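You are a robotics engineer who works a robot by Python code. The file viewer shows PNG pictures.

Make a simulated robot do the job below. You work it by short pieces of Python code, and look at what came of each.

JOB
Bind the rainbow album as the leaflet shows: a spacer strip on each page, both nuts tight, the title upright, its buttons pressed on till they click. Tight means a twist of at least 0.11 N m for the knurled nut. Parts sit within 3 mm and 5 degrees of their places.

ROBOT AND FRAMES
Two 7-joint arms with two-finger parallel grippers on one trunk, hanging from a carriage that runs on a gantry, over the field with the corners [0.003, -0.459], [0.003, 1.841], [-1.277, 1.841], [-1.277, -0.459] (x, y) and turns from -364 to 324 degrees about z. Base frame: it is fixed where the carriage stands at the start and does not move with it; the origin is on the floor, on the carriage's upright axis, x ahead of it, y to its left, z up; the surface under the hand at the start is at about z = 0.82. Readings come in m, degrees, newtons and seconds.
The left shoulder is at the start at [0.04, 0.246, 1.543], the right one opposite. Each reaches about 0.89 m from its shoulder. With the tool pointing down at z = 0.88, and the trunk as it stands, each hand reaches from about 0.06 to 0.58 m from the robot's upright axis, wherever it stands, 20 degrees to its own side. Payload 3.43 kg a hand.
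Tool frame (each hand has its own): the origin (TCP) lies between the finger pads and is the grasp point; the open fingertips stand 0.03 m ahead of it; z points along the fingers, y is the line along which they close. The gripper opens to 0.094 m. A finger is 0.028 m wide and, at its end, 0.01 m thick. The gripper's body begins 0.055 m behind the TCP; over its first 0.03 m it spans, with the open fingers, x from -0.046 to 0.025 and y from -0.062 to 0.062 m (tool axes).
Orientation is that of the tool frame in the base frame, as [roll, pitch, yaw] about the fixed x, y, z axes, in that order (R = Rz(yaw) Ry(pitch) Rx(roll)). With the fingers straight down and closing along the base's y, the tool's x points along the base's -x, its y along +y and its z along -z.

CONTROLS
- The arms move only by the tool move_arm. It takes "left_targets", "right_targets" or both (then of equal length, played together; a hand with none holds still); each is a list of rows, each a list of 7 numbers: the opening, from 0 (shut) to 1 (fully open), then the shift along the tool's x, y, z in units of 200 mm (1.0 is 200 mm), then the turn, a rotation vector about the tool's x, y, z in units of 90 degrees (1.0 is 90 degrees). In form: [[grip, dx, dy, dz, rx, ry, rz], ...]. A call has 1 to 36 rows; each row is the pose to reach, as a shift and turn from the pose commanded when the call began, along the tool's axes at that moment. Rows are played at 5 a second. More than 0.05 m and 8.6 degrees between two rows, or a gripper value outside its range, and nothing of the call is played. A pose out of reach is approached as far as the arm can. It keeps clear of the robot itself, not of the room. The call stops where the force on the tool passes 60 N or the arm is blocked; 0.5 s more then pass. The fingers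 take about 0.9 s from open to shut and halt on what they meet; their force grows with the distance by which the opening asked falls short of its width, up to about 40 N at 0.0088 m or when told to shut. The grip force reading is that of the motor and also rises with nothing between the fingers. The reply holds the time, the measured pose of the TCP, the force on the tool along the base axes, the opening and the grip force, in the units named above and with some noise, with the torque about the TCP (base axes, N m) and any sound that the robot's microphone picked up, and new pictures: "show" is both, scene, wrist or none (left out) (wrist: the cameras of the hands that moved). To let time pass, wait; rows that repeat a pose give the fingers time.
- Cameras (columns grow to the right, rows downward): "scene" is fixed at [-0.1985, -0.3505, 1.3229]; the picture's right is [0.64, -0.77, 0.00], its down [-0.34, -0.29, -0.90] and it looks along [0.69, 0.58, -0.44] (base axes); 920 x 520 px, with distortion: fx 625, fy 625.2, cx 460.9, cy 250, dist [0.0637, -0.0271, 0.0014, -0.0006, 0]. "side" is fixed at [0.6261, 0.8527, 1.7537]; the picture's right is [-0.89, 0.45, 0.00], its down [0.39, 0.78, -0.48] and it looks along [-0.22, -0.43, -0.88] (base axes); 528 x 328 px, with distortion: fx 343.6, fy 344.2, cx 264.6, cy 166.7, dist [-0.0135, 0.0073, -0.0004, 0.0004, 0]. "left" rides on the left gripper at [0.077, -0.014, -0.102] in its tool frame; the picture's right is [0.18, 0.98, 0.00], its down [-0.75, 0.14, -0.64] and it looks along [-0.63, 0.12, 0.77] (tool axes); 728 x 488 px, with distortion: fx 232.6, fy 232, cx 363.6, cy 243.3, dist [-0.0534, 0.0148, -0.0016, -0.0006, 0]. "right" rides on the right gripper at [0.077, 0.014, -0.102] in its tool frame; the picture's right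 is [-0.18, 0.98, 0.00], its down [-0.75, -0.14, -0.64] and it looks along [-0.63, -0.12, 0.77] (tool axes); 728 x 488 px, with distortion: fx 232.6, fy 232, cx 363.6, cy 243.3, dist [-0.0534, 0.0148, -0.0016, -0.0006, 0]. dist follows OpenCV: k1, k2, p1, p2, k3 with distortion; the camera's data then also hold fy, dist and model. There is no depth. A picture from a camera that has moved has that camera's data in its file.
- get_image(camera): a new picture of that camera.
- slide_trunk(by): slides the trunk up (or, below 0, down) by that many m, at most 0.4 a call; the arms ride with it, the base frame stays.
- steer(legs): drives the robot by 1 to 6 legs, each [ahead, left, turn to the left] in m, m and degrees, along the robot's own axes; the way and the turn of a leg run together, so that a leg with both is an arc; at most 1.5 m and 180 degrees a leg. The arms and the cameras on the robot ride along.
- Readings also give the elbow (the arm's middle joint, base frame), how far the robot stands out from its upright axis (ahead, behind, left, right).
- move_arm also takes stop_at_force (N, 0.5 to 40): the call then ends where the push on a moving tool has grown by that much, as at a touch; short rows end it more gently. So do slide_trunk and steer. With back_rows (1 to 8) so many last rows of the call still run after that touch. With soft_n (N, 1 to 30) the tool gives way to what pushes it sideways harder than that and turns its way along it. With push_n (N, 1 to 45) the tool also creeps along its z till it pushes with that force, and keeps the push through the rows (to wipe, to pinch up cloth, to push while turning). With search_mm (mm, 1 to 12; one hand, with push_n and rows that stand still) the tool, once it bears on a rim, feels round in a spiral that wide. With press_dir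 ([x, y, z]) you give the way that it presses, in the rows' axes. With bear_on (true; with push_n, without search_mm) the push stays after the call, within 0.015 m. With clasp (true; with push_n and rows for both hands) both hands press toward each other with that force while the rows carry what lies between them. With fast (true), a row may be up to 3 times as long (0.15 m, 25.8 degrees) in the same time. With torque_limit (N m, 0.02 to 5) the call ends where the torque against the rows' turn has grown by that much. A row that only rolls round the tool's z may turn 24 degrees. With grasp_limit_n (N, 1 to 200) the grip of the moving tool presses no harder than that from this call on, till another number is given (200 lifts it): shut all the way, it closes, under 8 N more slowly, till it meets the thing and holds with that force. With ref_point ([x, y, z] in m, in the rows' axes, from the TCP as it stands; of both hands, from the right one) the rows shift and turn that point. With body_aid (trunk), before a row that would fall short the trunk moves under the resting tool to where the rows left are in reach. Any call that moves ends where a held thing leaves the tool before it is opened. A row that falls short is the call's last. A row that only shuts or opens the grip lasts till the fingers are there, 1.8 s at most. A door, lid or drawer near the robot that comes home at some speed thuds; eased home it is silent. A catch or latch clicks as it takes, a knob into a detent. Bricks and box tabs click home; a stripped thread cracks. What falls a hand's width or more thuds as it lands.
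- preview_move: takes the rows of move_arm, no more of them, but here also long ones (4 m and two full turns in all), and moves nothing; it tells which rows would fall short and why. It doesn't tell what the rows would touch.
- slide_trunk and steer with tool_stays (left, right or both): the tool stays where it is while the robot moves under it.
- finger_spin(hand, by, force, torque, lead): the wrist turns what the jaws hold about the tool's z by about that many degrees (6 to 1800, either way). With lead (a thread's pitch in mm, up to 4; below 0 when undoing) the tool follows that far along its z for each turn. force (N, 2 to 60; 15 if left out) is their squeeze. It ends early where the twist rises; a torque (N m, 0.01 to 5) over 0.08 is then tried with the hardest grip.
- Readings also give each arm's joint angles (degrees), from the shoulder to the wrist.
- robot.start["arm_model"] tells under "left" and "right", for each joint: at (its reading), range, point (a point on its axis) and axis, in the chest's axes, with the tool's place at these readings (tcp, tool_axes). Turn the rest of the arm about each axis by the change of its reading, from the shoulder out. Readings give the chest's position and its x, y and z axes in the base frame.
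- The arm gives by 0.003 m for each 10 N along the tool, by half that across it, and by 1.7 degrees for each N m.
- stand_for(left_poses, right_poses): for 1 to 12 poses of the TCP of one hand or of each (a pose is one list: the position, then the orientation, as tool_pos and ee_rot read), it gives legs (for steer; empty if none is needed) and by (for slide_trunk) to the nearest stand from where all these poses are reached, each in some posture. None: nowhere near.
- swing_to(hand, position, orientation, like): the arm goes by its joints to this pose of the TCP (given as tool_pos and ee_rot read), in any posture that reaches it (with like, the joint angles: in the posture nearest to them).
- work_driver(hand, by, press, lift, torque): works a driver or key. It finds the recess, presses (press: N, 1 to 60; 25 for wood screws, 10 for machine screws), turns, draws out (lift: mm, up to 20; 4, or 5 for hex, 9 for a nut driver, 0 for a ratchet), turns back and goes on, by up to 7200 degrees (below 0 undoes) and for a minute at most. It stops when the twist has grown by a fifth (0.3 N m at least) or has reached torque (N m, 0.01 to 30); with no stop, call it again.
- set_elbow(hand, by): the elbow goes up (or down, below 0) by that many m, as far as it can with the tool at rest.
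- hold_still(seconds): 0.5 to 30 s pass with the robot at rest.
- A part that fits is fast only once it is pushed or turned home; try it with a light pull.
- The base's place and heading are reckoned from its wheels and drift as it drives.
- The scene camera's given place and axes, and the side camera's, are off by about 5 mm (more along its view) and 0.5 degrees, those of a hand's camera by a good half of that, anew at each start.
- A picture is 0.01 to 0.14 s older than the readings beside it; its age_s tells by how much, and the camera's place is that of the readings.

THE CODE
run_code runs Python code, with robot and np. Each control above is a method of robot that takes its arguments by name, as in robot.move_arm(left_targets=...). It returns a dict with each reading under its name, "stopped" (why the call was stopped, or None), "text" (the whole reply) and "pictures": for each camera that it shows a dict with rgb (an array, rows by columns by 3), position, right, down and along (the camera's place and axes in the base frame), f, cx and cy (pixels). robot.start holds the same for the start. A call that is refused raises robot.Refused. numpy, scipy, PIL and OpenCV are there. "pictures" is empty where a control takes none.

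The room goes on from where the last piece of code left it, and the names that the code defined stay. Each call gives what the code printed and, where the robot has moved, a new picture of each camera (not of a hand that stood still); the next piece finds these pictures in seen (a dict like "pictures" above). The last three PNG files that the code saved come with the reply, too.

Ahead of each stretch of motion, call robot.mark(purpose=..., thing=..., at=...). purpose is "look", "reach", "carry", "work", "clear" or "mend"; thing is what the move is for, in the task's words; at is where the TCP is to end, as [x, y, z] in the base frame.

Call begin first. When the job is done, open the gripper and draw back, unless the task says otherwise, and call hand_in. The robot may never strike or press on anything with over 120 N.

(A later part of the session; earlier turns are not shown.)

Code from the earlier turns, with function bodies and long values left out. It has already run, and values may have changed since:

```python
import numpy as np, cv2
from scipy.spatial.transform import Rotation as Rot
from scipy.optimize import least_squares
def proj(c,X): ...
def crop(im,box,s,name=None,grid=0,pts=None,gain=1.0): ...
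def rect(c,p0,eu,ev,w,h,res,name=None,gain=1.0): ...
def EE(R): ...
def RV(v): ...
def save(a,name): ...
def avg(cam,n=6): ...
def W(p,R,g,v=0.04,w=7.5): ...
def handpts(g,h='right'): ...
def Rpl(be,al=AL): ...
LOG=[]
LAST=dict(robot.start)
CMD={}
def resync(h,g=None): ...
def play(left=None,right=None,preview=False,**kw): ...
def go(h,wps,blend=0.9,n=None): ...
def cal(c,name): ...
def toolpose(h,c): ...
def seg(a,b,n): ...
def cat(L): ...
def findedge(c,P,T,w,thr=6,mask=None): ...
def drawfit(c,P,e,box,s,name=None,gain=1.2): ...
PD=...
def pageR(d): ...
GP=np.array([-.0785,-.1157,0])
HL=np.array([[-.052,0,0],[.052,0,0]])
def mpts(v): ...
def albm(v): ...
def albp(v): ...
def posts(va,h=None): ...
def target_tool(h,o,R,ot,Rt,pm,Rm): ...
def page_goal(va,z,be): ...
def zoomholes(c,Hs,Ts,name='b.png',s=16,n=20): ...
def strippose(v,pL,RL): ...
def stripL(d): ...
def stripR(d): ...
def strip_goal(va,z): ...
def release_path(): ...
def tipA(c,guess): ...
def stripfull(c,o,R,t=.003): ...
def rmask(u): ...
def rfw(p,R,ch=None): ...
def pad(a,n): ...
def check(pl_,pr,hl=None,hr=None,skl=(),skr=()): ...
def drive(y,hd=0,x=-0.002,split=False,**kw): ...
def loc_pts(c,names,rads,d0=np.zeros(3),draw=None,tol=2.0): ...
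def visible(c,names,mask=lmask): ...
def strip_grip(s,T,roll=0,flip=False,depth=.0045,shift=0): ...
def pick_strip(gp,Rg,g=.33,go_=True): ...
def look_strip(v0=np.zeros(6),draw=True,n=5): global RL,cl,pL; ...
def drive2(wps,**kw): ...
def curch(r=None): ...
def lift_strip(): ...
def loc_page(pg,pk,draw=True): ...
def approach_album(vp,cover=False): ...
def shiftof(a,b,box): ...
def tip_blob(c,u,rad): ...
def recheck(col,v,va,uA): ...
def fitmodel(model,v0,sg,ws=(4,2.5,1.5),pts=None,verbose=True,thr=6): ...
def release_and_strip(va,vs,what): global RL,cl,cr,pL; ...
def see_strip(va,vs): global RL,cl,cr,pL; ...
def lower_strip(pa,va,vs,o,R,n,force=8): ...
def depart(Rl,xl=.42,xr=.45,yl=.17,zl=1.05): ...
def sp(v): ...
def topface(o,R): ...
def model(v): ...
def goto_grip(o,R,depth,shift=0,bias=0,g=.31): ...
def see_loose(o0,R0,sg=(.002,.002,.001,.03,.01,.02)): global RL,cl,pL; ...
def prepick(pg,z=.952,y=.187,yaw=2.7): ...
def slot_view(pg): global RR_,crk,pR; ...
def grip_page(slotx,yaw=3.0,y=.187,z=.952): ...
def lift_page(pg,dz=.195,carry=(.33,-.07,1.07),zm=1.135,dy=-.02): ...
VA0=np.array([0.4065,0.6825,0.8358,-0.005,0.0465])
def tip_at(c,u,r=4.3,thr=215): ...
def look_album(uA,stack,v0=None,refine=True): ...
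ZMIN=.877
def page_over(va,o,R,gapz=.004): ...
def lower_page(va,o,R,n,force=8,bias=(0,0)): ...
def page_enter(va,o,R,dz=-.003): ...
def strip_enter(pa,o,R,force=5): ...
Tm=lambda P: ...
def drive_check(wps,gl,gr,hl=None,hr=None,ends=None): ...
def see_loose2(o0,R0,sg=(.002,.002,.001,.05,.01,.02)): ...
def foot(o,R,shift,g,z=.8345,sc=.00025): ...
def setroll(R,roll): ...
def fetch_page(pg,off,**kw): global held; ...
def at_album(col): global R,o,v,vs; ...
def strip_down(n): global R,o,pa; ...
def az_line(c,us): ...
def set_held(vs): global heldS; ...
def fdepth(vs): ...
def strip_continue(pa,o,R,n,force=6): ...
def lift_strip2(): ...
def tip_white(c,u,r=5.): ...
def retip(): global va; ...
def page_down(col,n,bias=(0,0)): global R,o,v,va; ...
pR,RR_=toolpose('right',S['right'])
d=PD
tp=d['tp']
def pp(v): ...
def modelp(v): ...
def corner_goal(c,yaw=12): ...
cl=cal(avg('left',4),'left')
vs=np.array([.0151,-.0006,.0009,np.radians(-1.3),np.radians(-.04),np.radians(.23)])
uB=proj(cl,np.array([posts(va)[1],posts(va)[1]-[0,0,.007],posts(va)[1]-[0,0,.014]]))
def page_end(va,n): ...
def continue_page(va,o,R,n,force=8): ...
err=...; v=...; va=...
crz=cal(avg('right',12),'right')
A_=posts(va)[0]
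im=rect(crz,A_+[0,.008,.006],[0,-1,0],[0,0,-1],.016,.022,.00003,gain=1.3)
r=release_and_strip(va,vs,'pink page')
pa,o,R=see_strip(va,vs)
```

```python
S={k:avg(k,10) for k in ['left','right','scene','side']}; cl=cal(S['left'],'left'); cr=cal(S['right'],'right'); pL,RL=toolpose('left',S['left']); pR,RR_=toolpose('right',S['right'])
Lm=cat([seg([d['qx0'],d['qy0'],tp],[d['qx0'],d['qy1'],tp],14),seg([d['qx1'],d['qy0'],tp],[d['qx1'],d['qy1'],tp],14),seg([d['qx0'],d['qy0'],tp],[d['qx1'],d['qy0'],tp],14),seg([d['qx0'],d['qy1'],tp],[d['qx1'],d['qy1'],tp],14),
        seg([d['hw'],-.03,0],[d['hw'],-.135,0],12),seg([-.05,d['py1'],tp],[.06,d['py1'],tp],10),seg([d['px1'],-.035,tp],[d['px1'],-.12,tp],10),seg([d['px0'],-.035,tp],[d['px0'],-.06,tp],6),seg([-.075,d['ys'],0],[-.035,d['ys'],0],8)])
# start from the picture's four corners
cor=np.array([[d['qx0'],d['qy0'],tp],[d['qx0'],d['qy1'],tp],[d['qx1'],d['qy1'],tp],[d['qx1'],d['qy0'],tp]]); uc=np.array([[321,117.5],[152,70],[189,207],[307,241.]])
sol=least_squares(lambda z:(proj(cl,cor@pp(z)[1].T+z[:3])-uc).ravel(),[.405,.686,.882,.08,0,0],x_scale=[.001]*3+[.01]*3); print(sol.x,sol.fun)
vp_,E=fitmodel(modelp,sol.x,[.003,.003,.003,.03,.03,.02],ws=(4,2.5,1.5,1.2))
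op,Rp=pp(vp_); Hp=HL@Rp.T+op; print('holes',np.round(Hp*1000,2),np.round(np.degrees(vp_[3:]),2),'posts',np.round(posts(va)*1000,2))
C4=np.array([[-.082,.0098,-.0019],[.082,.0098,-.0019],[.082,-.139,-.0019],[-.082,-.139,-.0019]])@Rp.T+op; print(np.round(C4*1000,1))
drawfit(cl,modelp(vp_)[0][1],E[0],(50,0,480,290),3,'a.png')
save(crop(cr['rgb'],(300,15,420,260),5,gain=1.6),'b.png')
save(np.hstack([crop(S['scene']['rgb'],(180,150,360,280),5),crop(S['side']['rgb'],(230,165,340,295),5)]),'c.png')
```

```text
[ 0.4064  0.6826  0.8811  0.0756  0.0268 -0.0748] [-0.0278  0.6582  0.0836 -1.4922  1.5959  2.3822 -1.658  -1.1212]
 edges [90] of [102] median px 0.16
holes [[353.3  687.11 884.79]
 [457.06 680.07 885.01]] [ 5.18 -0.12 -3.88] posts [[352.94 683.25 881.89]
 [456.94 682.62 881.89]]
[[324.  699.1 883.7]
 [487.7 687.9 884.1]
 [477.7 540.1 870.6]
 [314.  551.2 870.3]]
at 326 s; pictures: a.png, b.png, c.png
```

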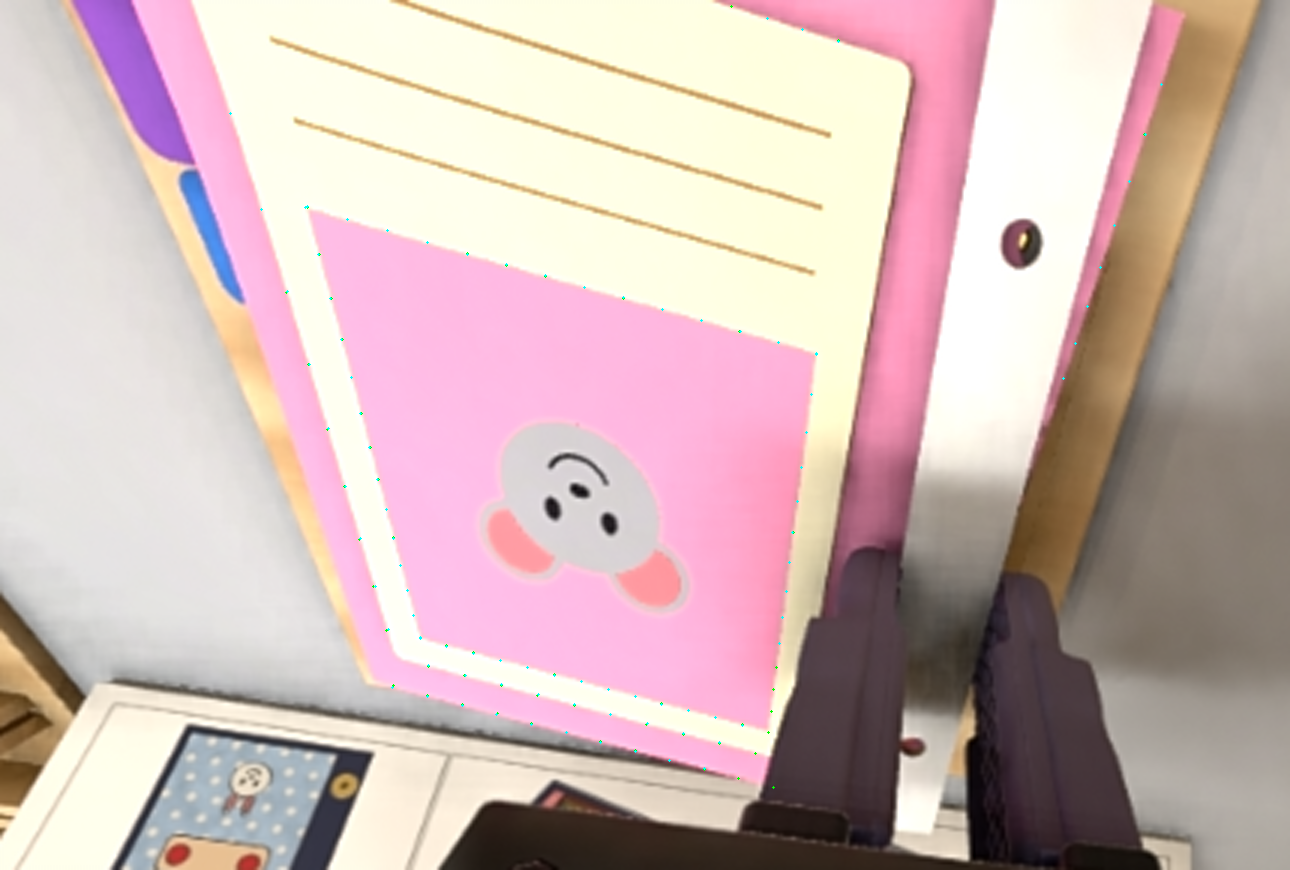

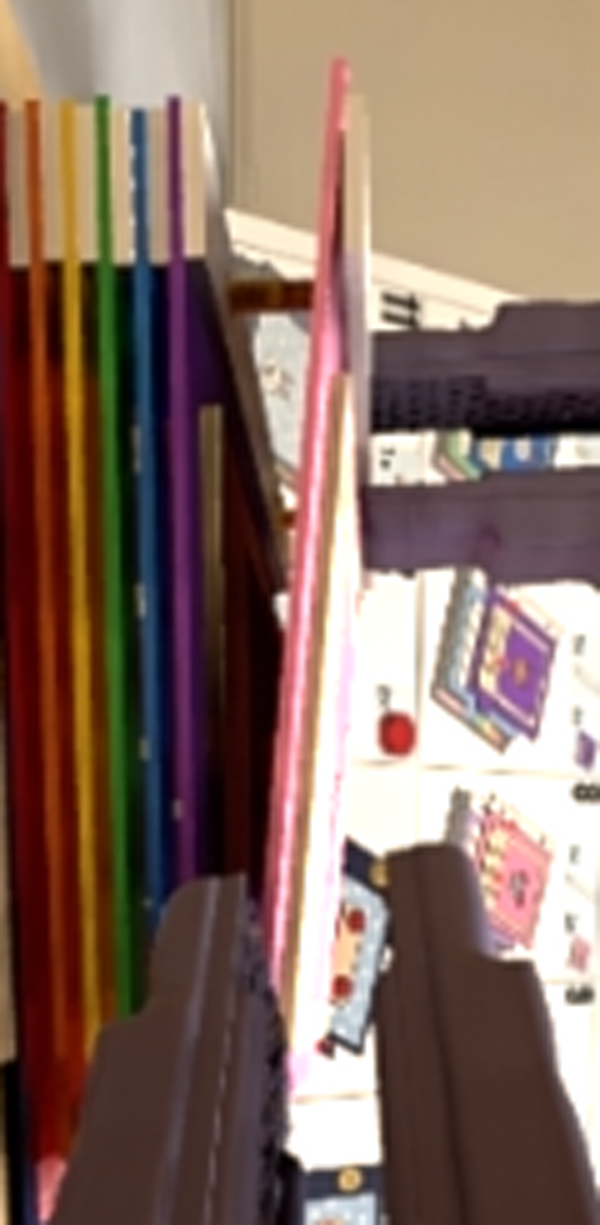

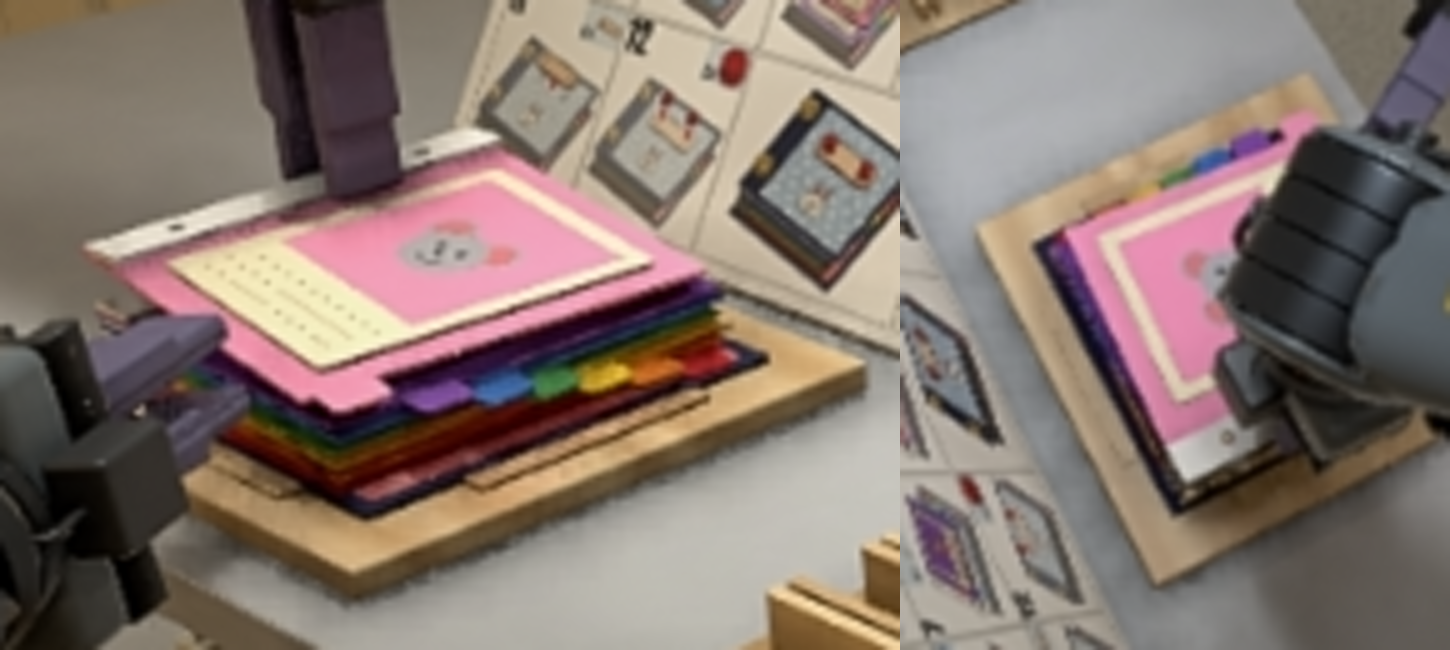

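```python
def regrip_pose(op,Rp,vp):
    Rtool=Rot.from_rotvec(-vp[3:6]).as_matrix()@Rp@Rpl(0); pt=op-vp[:3]+Rp@GP+Rp[:,2]*.0008; return pt,Rtool
VP2=np.array([.0035,-.0010,0,-.008,.045,-.003])
Rlev=RV([0,0,np.degrees(vp_[5])]); olev=np.r_[op[:2],.8845]
pt,Rt_=regrip_pose(olev,Rlev,VP2); print(pt,EE(Rt_),CMD['right']['p'],pR)
pr=go('right',[W(pt+[-.046,0,0],Rt_,.12,v=.005,w=2.5)],blend=.3)
p,Rc=CMD['left']['p'],CMD['left']['R']
pl_=go('left',[W(p+[0,0,-.0015],Rc,0,v=.0005)],blend=.3)
print(len(pr),len(pl_),play(left=pl_,right=pr,preview=True))
robot.mark(purpose='mend',thing='pink page slipped off the posts: grip it again',at=pt.tolist())
r=play(left=pl_,right=pr,stop_at_force=3.5)
def see_free_page(v0,draw=True):
    global cl,cr,pL,RL,pR,RR_
    S={k:avg(k,8) for k in ['left','right']}; cl=cal(S['left'],'left'); cr=cal(S['right'],'right'); pL,RL=toolpose('left',S['left']); pR,RR_=toolpose('right',S['right'])
    vv,E=fitmodel(modelp,v0,[.003,.003,.003,.05,.03,.02],ws=(7,5,3,2,1.2)); op,Rp=pp(vv)
    print('holes',np.round((HL@Rp.T+op)*1000,2).tolist(),np.round(np.degrees(vv[3:]),2))
    if draw: drawfit(cl,modelp(vv)[0][1],E[0],(50,0,480,290),3,'a.png'); save(crop(cr['rgb'],(300,15,420,260),5,gain=1.6),'b.png')
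    return vv,op,Rp
v0=vp_.copy(); v0[3]=np.radians(1.5); vp3,op,Rp=see_free_page(v0)
```

```text
[0.3155 0.5745 0.8853] [ 87.4841   0.7269 116.2715] [0.2666 0.5622 0.8858] [0.2669 0.5613 0.8858]
5 4 every row is in reach
t 327.7 stopped=stopped in row 5 (left hand): the force on the tool changed by as much as was asked; the commanded pose now lies on the row's line, as far along as the tool got base [-0.0046, 0.5828, 0.2] chest z 1.4727
 left pos [420.0, 683.1, 916.3] rot [-178.7, -0.2, 179.7] F [0.8, -1.3, 1.3] M [0.0, 0.11, 0.02] open 0.0191 grip 14.5 q [63, 21, -104, 80, -61, -20, 146] dev [0.8, -1.2, 3.0] [0.2, 0.4, -0.2]
 right pos [271.3, 574.0, 886.9] rot [87.6, 1.0, 116.4] F [-0.7, -0.2, 0.2] M [0.0, 0.0, -0.01] open 0.0151 grip 0.1 q [-25, 2, -28, 68, -1, 48, 78] dev [1.8, -0.5, 1.6] [-0.3, -0.0, 0.1]
  left joints allow a turn about the tool's z of: [340.0, -210.0]
  right joints allow a turn about the tool's z of: [110.0, -310.0]
  stopped in row 5 (left hand): the force on the tool changed by as much as was asked; the commanded pose now lies on the row's line, as far along as the tool got
 edges [69] of [102] median px 0.29
holes [[349.71, 686.02, 889.78], [453.57, 681.06, 891.93]] [ 3.41 -1.19 -2.73]
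at 328 s; pictures: scene, right, side, a.png, b.png
```

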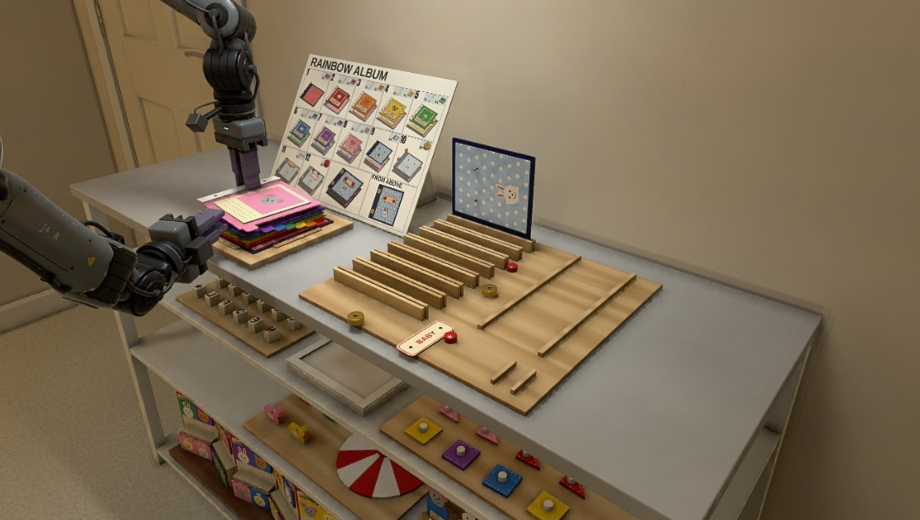

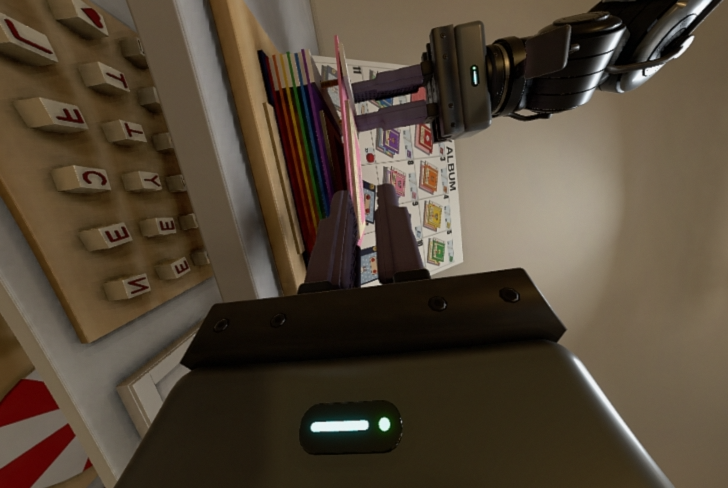

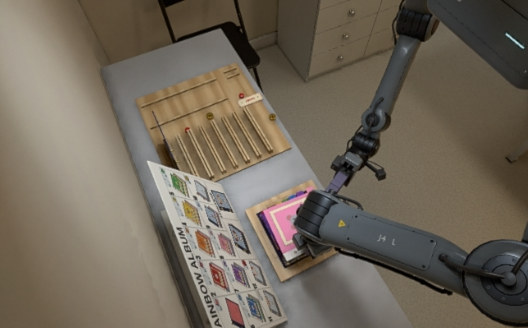

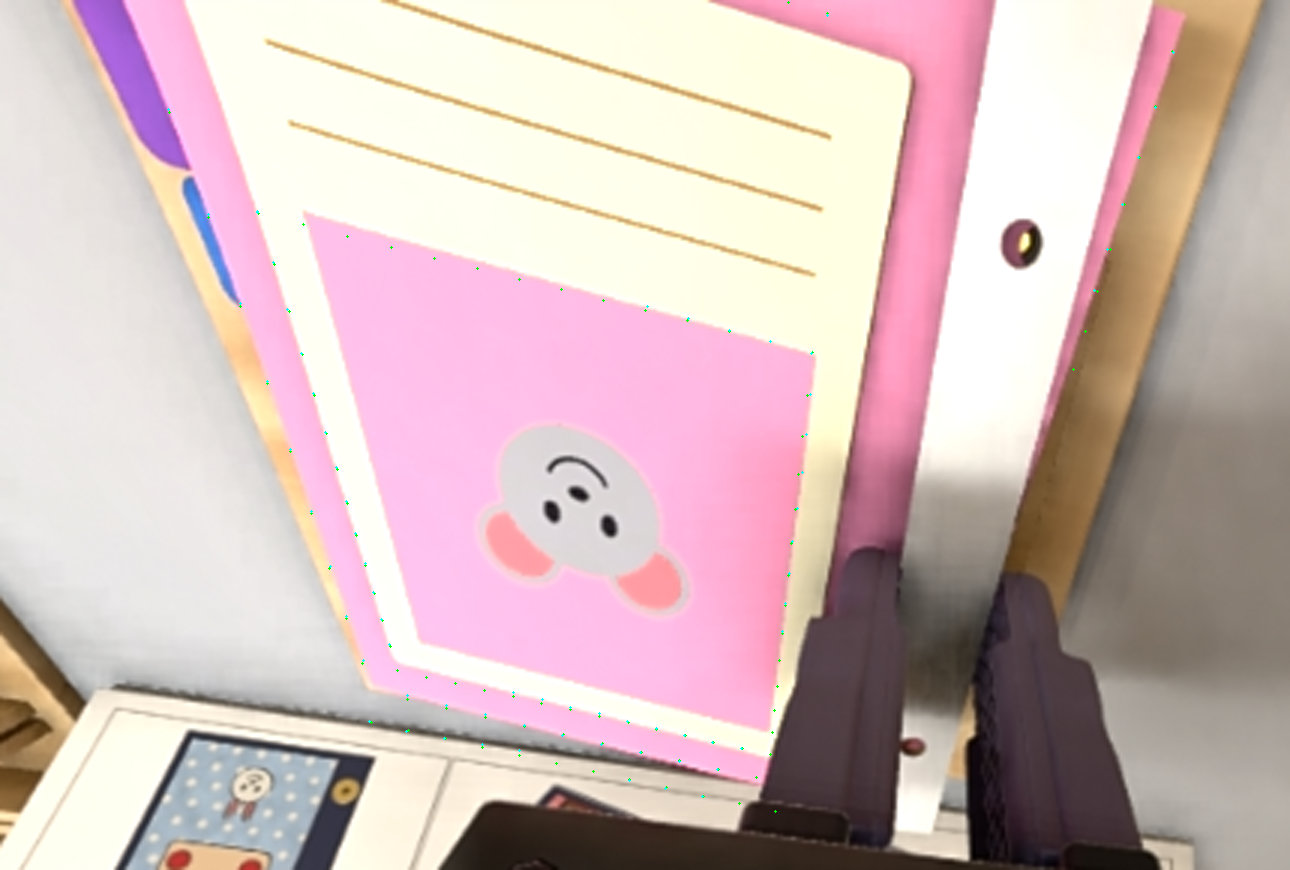

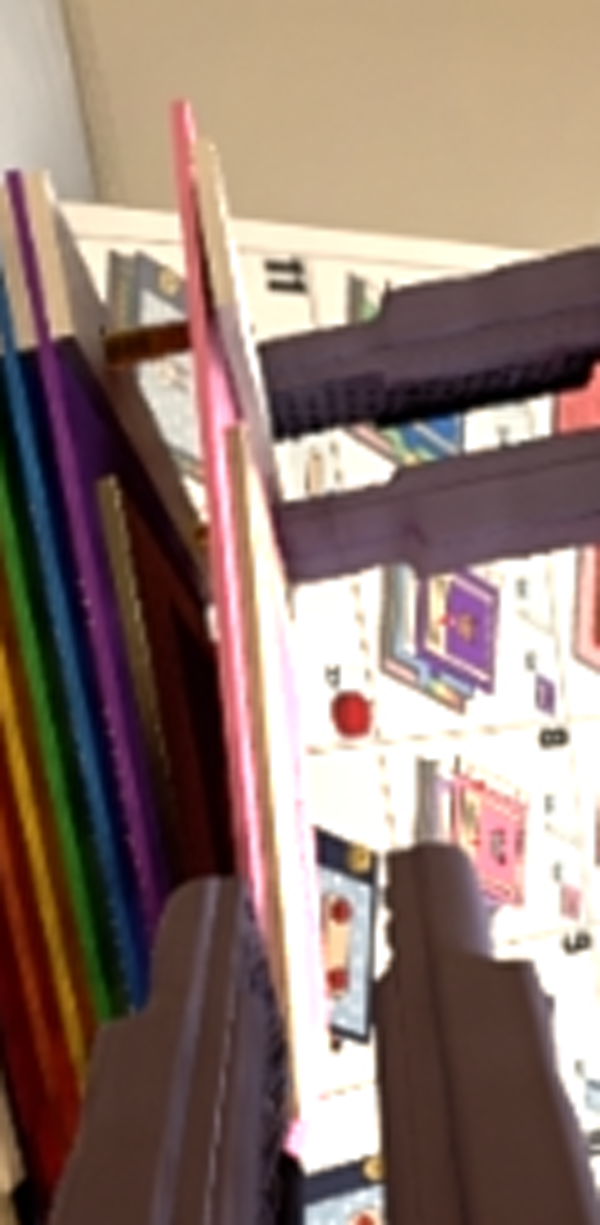

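```python
resync('left'); resync('right',.16)
v0=vp_.copy(); v0[3]=np.radians(4.6); vp3,E=fitmodel(modelp,v0,[.003,.003,.003,.05,.03,.02],ws=(3,2,1.5,1.2)); op,Rp=pp(vp3)
print('holes',np.round((HL@Rp.T+op)*1000,2).tolist(),np.round(np.degrees(vp3[3:]),2))
drawfit(cl,modelp(vp3)[0][1],E[0],(50,0,480,290),3,'a.png')
P_=np.vstack([seg([-.082,.0098,z],[-.082,-.139,z],16)[0] for z in (0,-.0019)])@Rp.T+op
Q_=np.vstack([seg([.323,.693,z],[.323,.544,z],16)[0] for z in (.8637,.8585)])
im=crop(cr['rgb'],(290,20,400,260),5,gain=1.5)
for P2,col in ((P_,(0,255,0)),(Q_,(0,255,255))):
    for u in proj(cr,P2): cv2.circle(im,(int((u[0]-290+.5)*5),int((u[1]-20+.5)*5)),1,col,-1)
save(im,'b.png')
print([ (l['time_s'],l['right_ft_force'],l['right_opening']) for l in LOG[-8:]])
```

```text
edges [89] of [102] median px 0.18
holes [[352.34, 686.4, 884.1], [456.08, 679.19, 883.5]] [ 4.73  0.33 -3.98]
[(310.9, [-0.4, 0.1, -0.6], 0.0051), (314.0, [0.2, 0.1, -1.0], 0.0051), (316.8, [-0.3, -0.4, -0.6], 0.0051), (318.2, [-0.2, -0.1, 0.1], 0.0051), (319.5, [0.0, -0.4, -0.1], 0.0051), (321.1, [0.4, -0.1, -0.3], 0.0051), (324.7, [0.3, -1.2, -0.8], 0.0151), (327.7, [-0.7, -0.2, 0.2], 0.0151)]
at 328 s; pictures: a.png, b.png
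```

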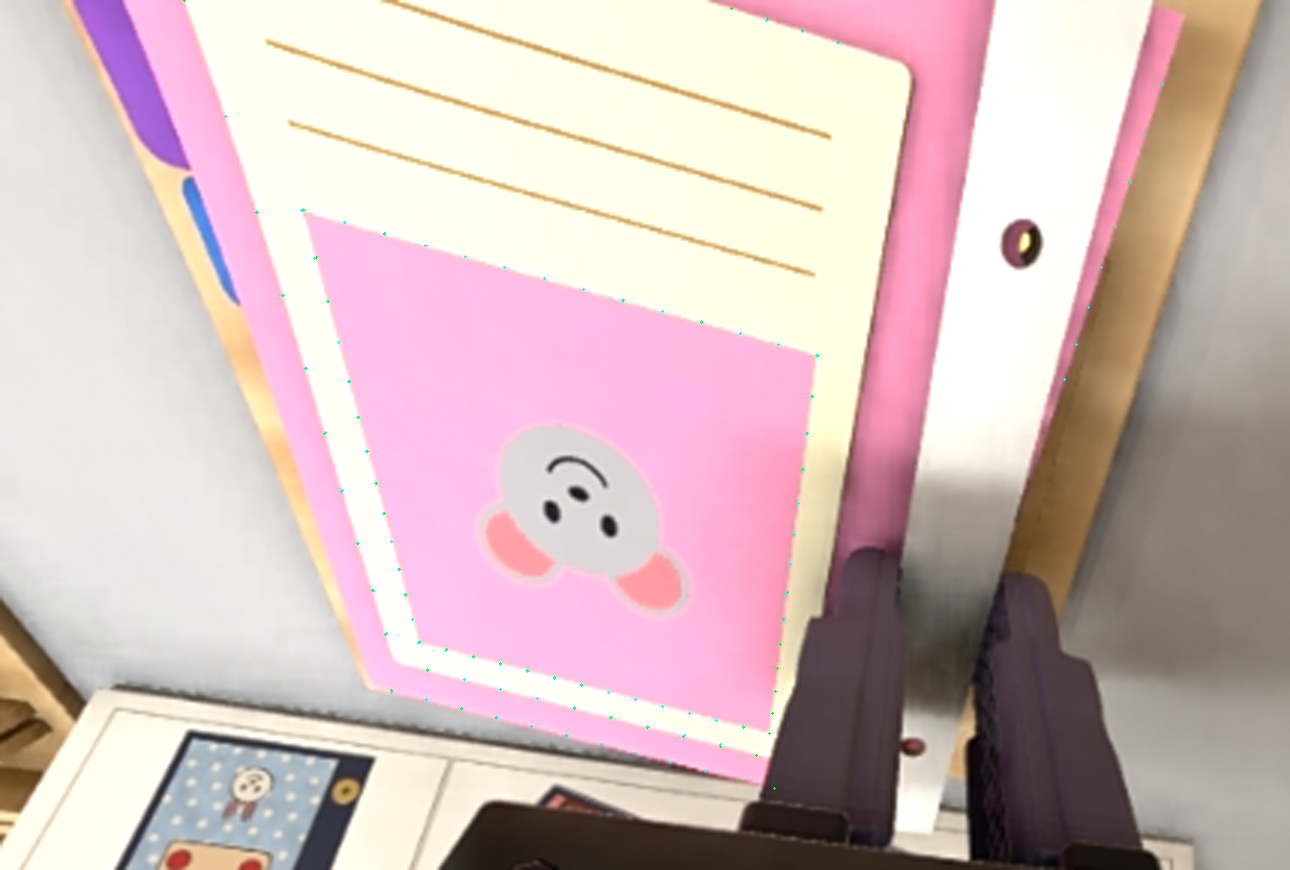

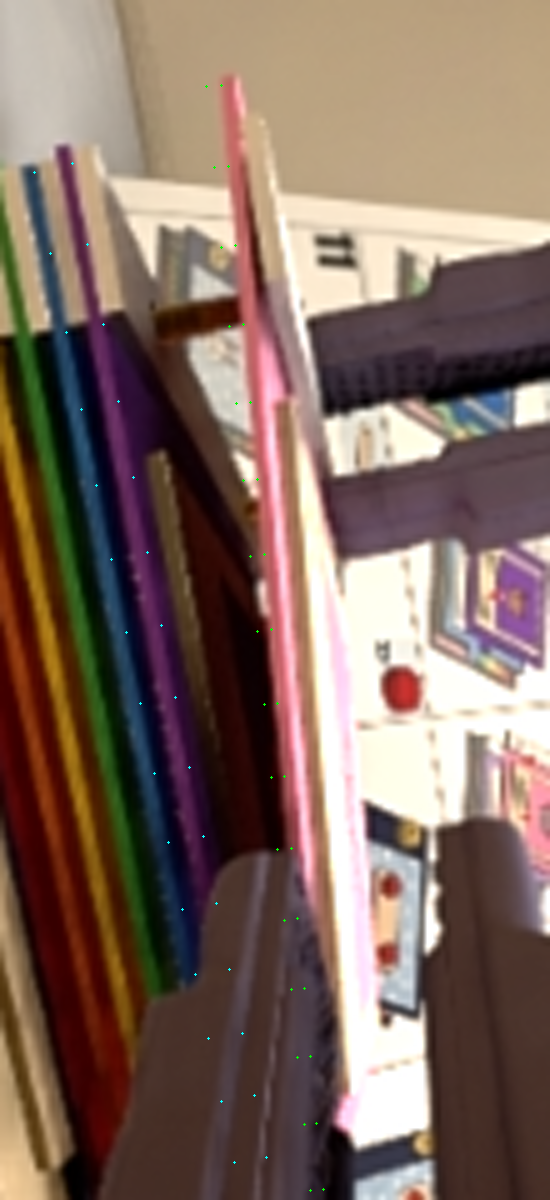

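```python
p,Rc=CMD['left']['p'],CMD['left']['R']
r=play(left=go('left',[W(p+[0,0,-.0012],Rc,0,v=.0005)],blend=.3))
def show_edge(op,Rp,name='b.png'):
    P_=np.vstack([seg([-.082,.0098,z],[-.082,-.139,z],16)[0] for z in (0,-.0019)])@Rp.T+op
    Q_=np.vstack([seg([.323,.693,z],[.323,.544,z],16)[0] for z in (.8637,.8585)])
    im=crop(cr['rgb'],(290,20,400,260),5,gain=1.5)
    for P2,col in ((P_,(0,255,0)),(Q_,(0,255,255))):
        for u in proj(cr,P2): cv2.circle(im,(int((u[0]-290+.5)*5),int((u[1]-20+.5)*5)),1,col,-1)
    save(im,name)
def refit_free(v0):
    global cl,cr,pL,RL,pR,RR_
    S={k:avg(k,8) for k in ['left','right']}; cl=cal(S['left'],'left'); cr=cal(S['right'],'right'); pL,RL=toolpose('left',S['left']); pR,RR_=toolpose('right',S['right'])
    best=None
    for rl in np.arange(-2,7.1,.5):
        vv=v0.copy(); vv[3]=np.radians(rl); c_,P,Tt,m=modelp(vv)[0]; sc=findedge(cl,P,Tt,1.5,6,m)[2].sum()
        if best is None or sc>best[0]: best=(sc,vv)
    vv,E=fitmodel(modelp,best[1],[.003,.003,.001,.05,.01,.02],ws=(3,2,1.5,1.2)); op,Rp=pp(vv)
    print('holes',np.round((HL@Rp.T+op)*1000,2).tolist(),np.round(np.degrees(vv[3:]),2))
    drawfit(cl,modelp(vv)[0][1],E[0],(50,0,480,290),3,'a.png'); show_edge(op,Rp); return vv,op,Rp
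vp3,op,Rp=refit_free(vp3)
```

```text
t 328.7 stopped=None base [-0.0046, 0.5828, 0.2] chest z 1.4727
 left pos [420.2, 683.7, 915.4] rot [-178.7, -0.2, 179.7] F [0.9, -0.4, 2.4] M [0.02, 0.1, 0.06] open 0.0191 grip 14.3 q [62, 21, -104, 80, -61, -20, 146] dev [0.2, 0.6, 0.3] [0.0, 0.0, 0.0]
  left joints allow a turn about the tool's z of: [340.0, -210.0]
 edges [89] of [102] median px 0.19
holes [[354.69, 686.15, 884.39], [458.45, 679.04, 884.23]] [ 1.32  0.09 -3.92]
at 329 s; pictures: scene, right, side, a.png, b.png
```

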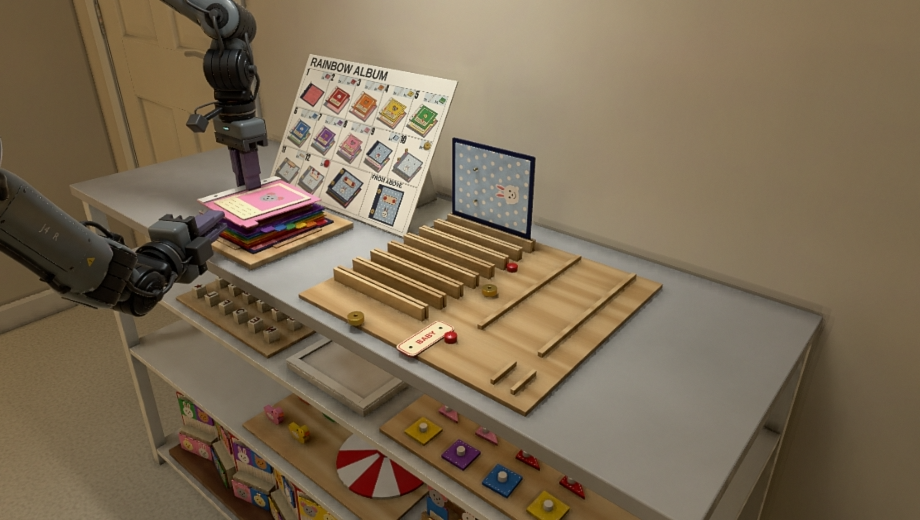

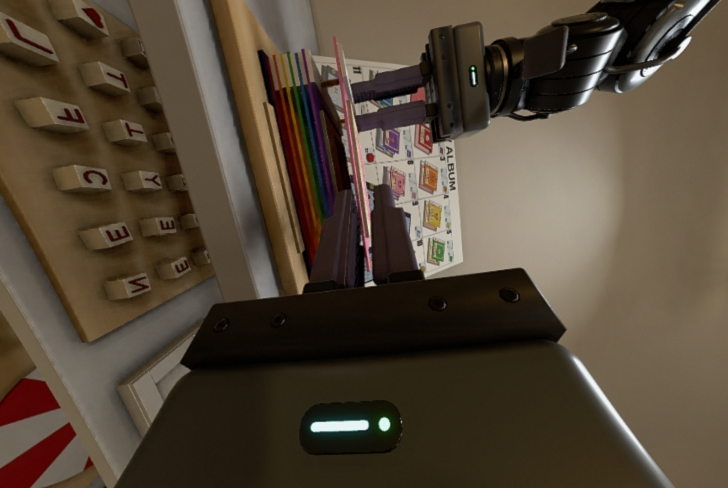

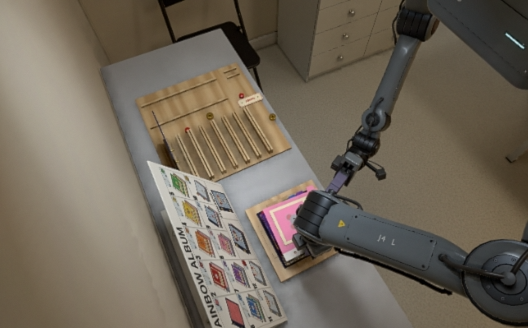

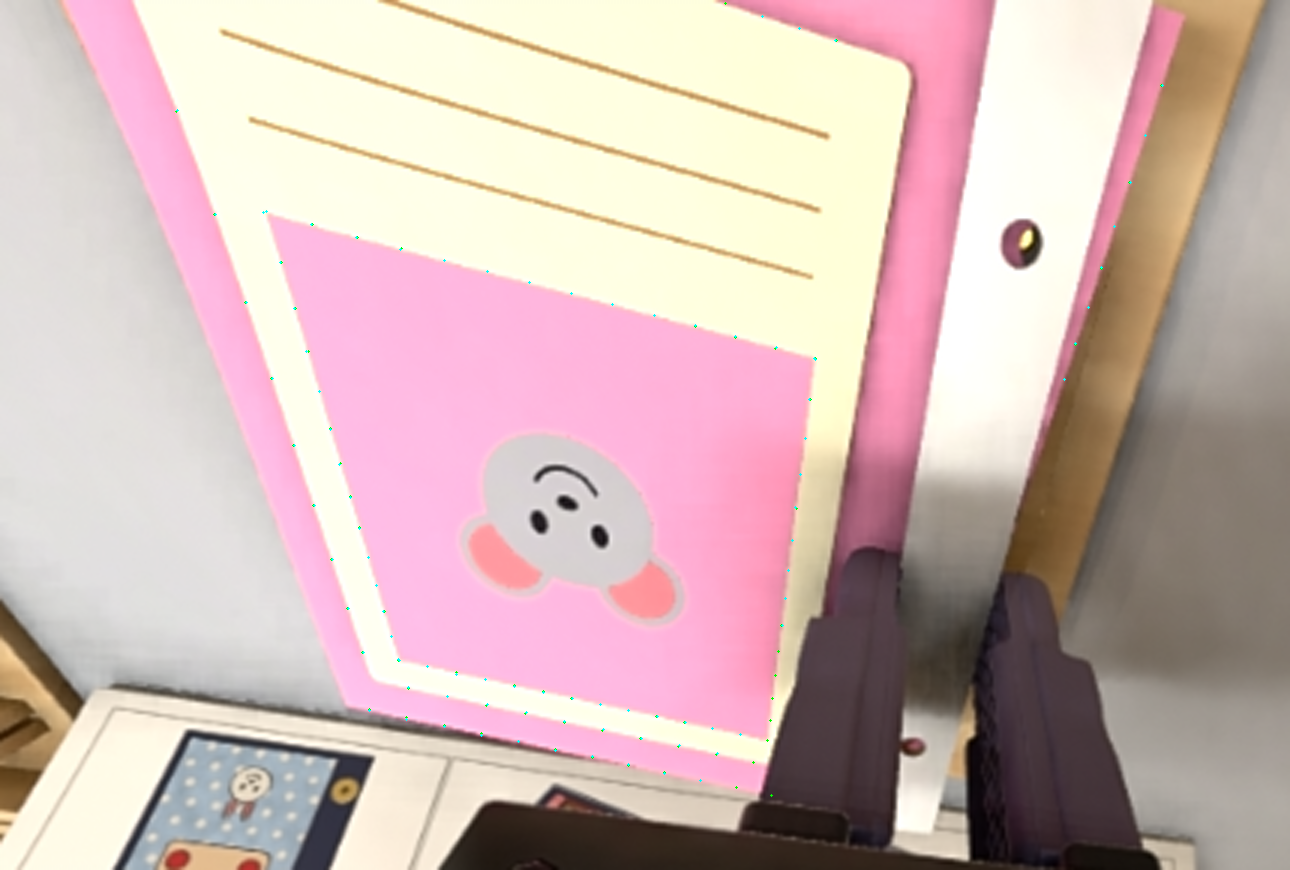

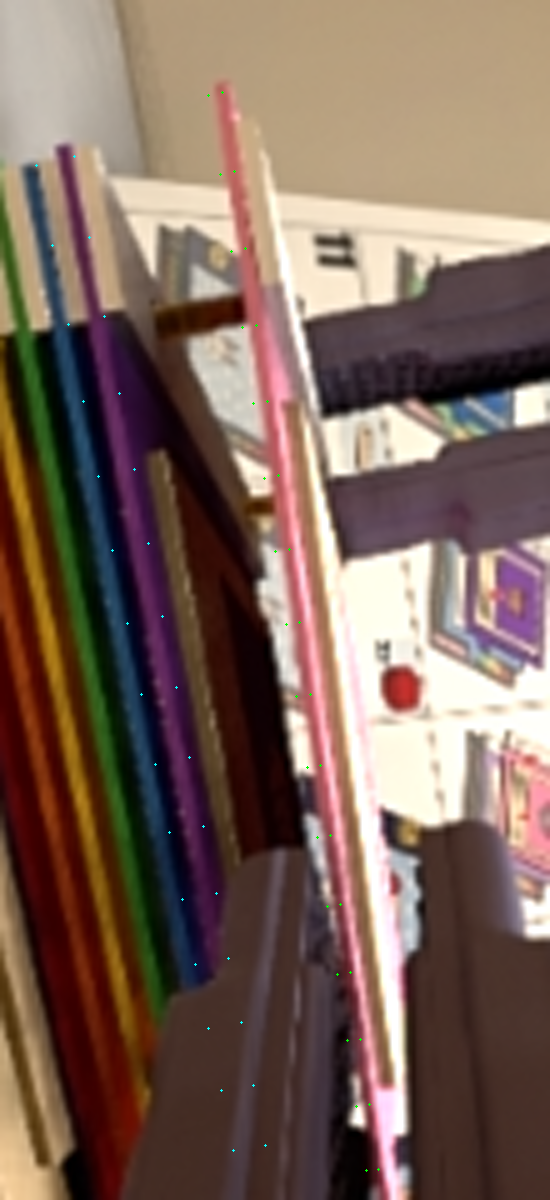

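```python
print(LAST['right_opening'],CMD['right']['g'])
LR=pageR(PD)
def modelr(z):
    R_=RV([np.degrees(z[1]),0,0])@Rp; o_=op+[0,0,z[0]]; return [(cr,LR[0]@R_.T+o_,LR[1]@R_.T,None)]
z,E=fitmodel(modelr,[.001,0],[.002,.02],ws=(2.5,1.5,1.2)); print(z)
Rq=RV([np.degrees(z[1]),0,0])@Rp; oq=op+[0,0,z[0]]
drawfit(cr,modelr(z)[0][1],E[0],(290,20,400,260),5,'b.png')
pt,Rt_=regrip_pose(oq,Rq,VP2); print(np.round(pt*1000,1),EE(Rt_),np.round(pR*1000,1),EE(RR_))
# the page's faces in the tool frame at the grip pose
for q in ([-.082,-.1157,-.0019],[-.082,-.1157,0],[-.068,-.11,.0032],[-.055,-.10,-.0019],[-.055,-.10,.0032]): print(q,np.round(Rt_.T@(oq+Rq@np.array(q)-pt)*1000,1))
fin,body=handpts(.13,'right'); F_=fin@Rt_.T+pt; print('lowest finger point over the stack',F_[F_[:,0]>.322][:,2].min(),'over the photo',F_[F_[:,0]>.336][:,2].min())
```

```text
0.0114 0.16
 edges [29] of [34] median px 0.25
[0.0022 0.0227]
[316.8 573.6 882.3] [ 86.3302  -1.624  116.362 ] [269.8 572.6 887.6] [ 87.6022   1.065  116.2369]
[-0.082, -0.1157, -0.0019] [-0.7 -2.6 -0.4]
[-0.082, -0.1157, 0] [-0.7 -0.7 -0.4]
[-0.068, -0.11, 0.0032] [-2.9  1.8 14.7]
[-0.055, -0.1, -0.0019] [-0.7 -4.  30.8]
[-0.055, -0.1, 0.0032] [-0.8  1.1 31. ]
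lowest finger point over the stack 0.8613478376342462 over the photo 0.8670393589356142
at 329 s; pictures: b.png
```

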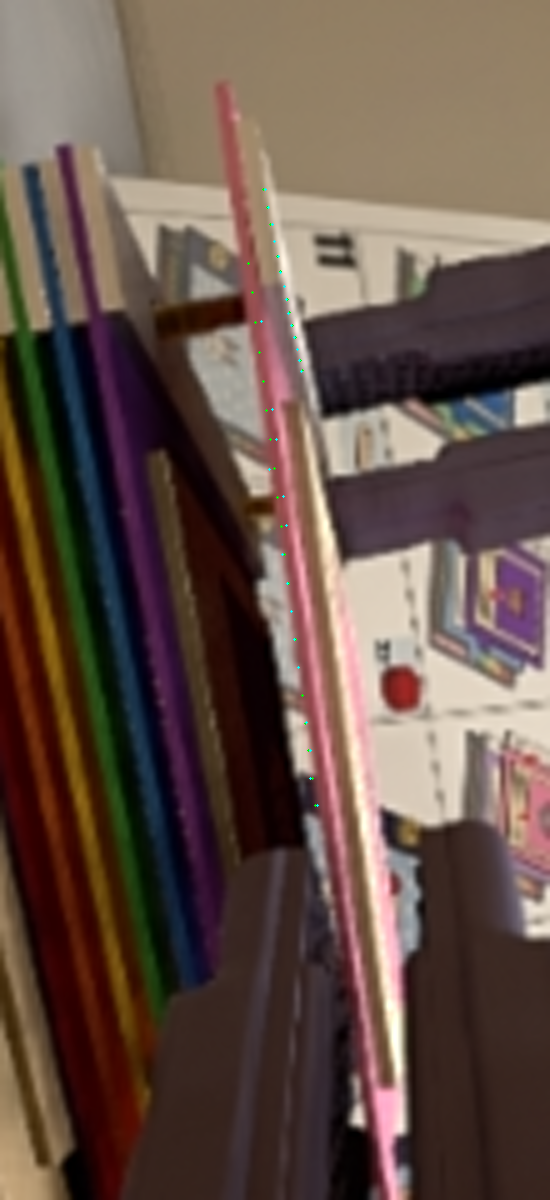

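```python
ex=-Rp[:,1]*[1,1,0]; ex/=np.linalg.norm(ex); org=op+Rp@[-.082,.02,0]; org[2]=.90
sc=.000125; im=rect(cr,org,ex,[0,0,-1],.18,.05,sc,gain=1.5).copy()
for k in range(0,51,5):
    for u in range(0,im.shape[1],80): cv2.line(im,(u,int(k*.001/sc)),(u+6,int(k*.001/sc)),(0,255,255),1)
    cv2.putText(im,str(900-k),(2,int(k*.001/sc)-2),0,.4,(0,255,255),1)
for k in range(0,180,20): cv2.putText(im,str(20-k),(int(k*.001/sc),395),0,.4,(0,255,0),1)
save(im,'b.png')
```

```text
at 329 s; pictures: b.png
```

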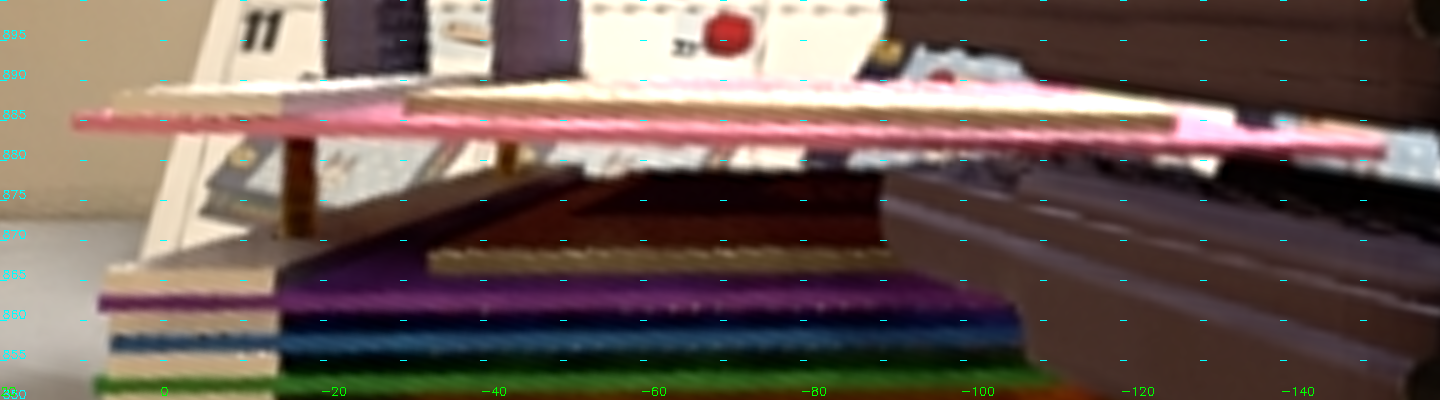

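```python
CMD['right']['g']=.12
oq=op+[0,0,.001]; pt,Rt_=regrip_pose(oq,Rp,VP2); pt[2]=.8840; print(np.round(pt*1000,1),EE(Rt_))
dR=Rt_@RR_.T; pc=pt+(CMD['right']['p']-pR); Rc=dR@CMD['right']['R']
pr=go('right',[W(pc+[-.040,0,-.0018],Rc,.12,v=.004,w=2),W(pc,Rc,.12,v=.008)],blend=.3)
r=play(right=pr,stop_at_force=3)
if r['stopped']: resync('right')
cr=cal(avg('right',5),'right'); save(crop(cr['rgb'],(290,20,420,260),5,gain=1.5),'b.png')
```

```text
[316.8 573.5 884. ] [ 86.903   -0.4584 116.2931]
t 332.0 stopped=stopped in row 8 (right hand): the force on the tool changed by as much as was asked; the commanded pose now lies on the row's line, as far along as the tool got base [-0.0046, 0.5828, 0.2] chest z 1.4727
 right pos [314.1, 573.0, 882.7] rot [86.6, -0.6, 116.5] F [-0.3, -0.3, -0.1] M [0.03, 0.0, -0.02] open 0.0114 grip 0.1 q [-19, 0, -26, 63, -3, 48, 80] dev [-4.3, -2.0, -0.6] [0.2, -0.2, 0.0]
  right joints allow a turn about the tool's z of: [110.0, -320.0]
  stopped in row 8 (right hand): the force on the tool changed by as much as was asked; the commanded pose now lies on the row's line, as far along as the tool got
at 333 s; pictures: scene, right, side, b.png
```

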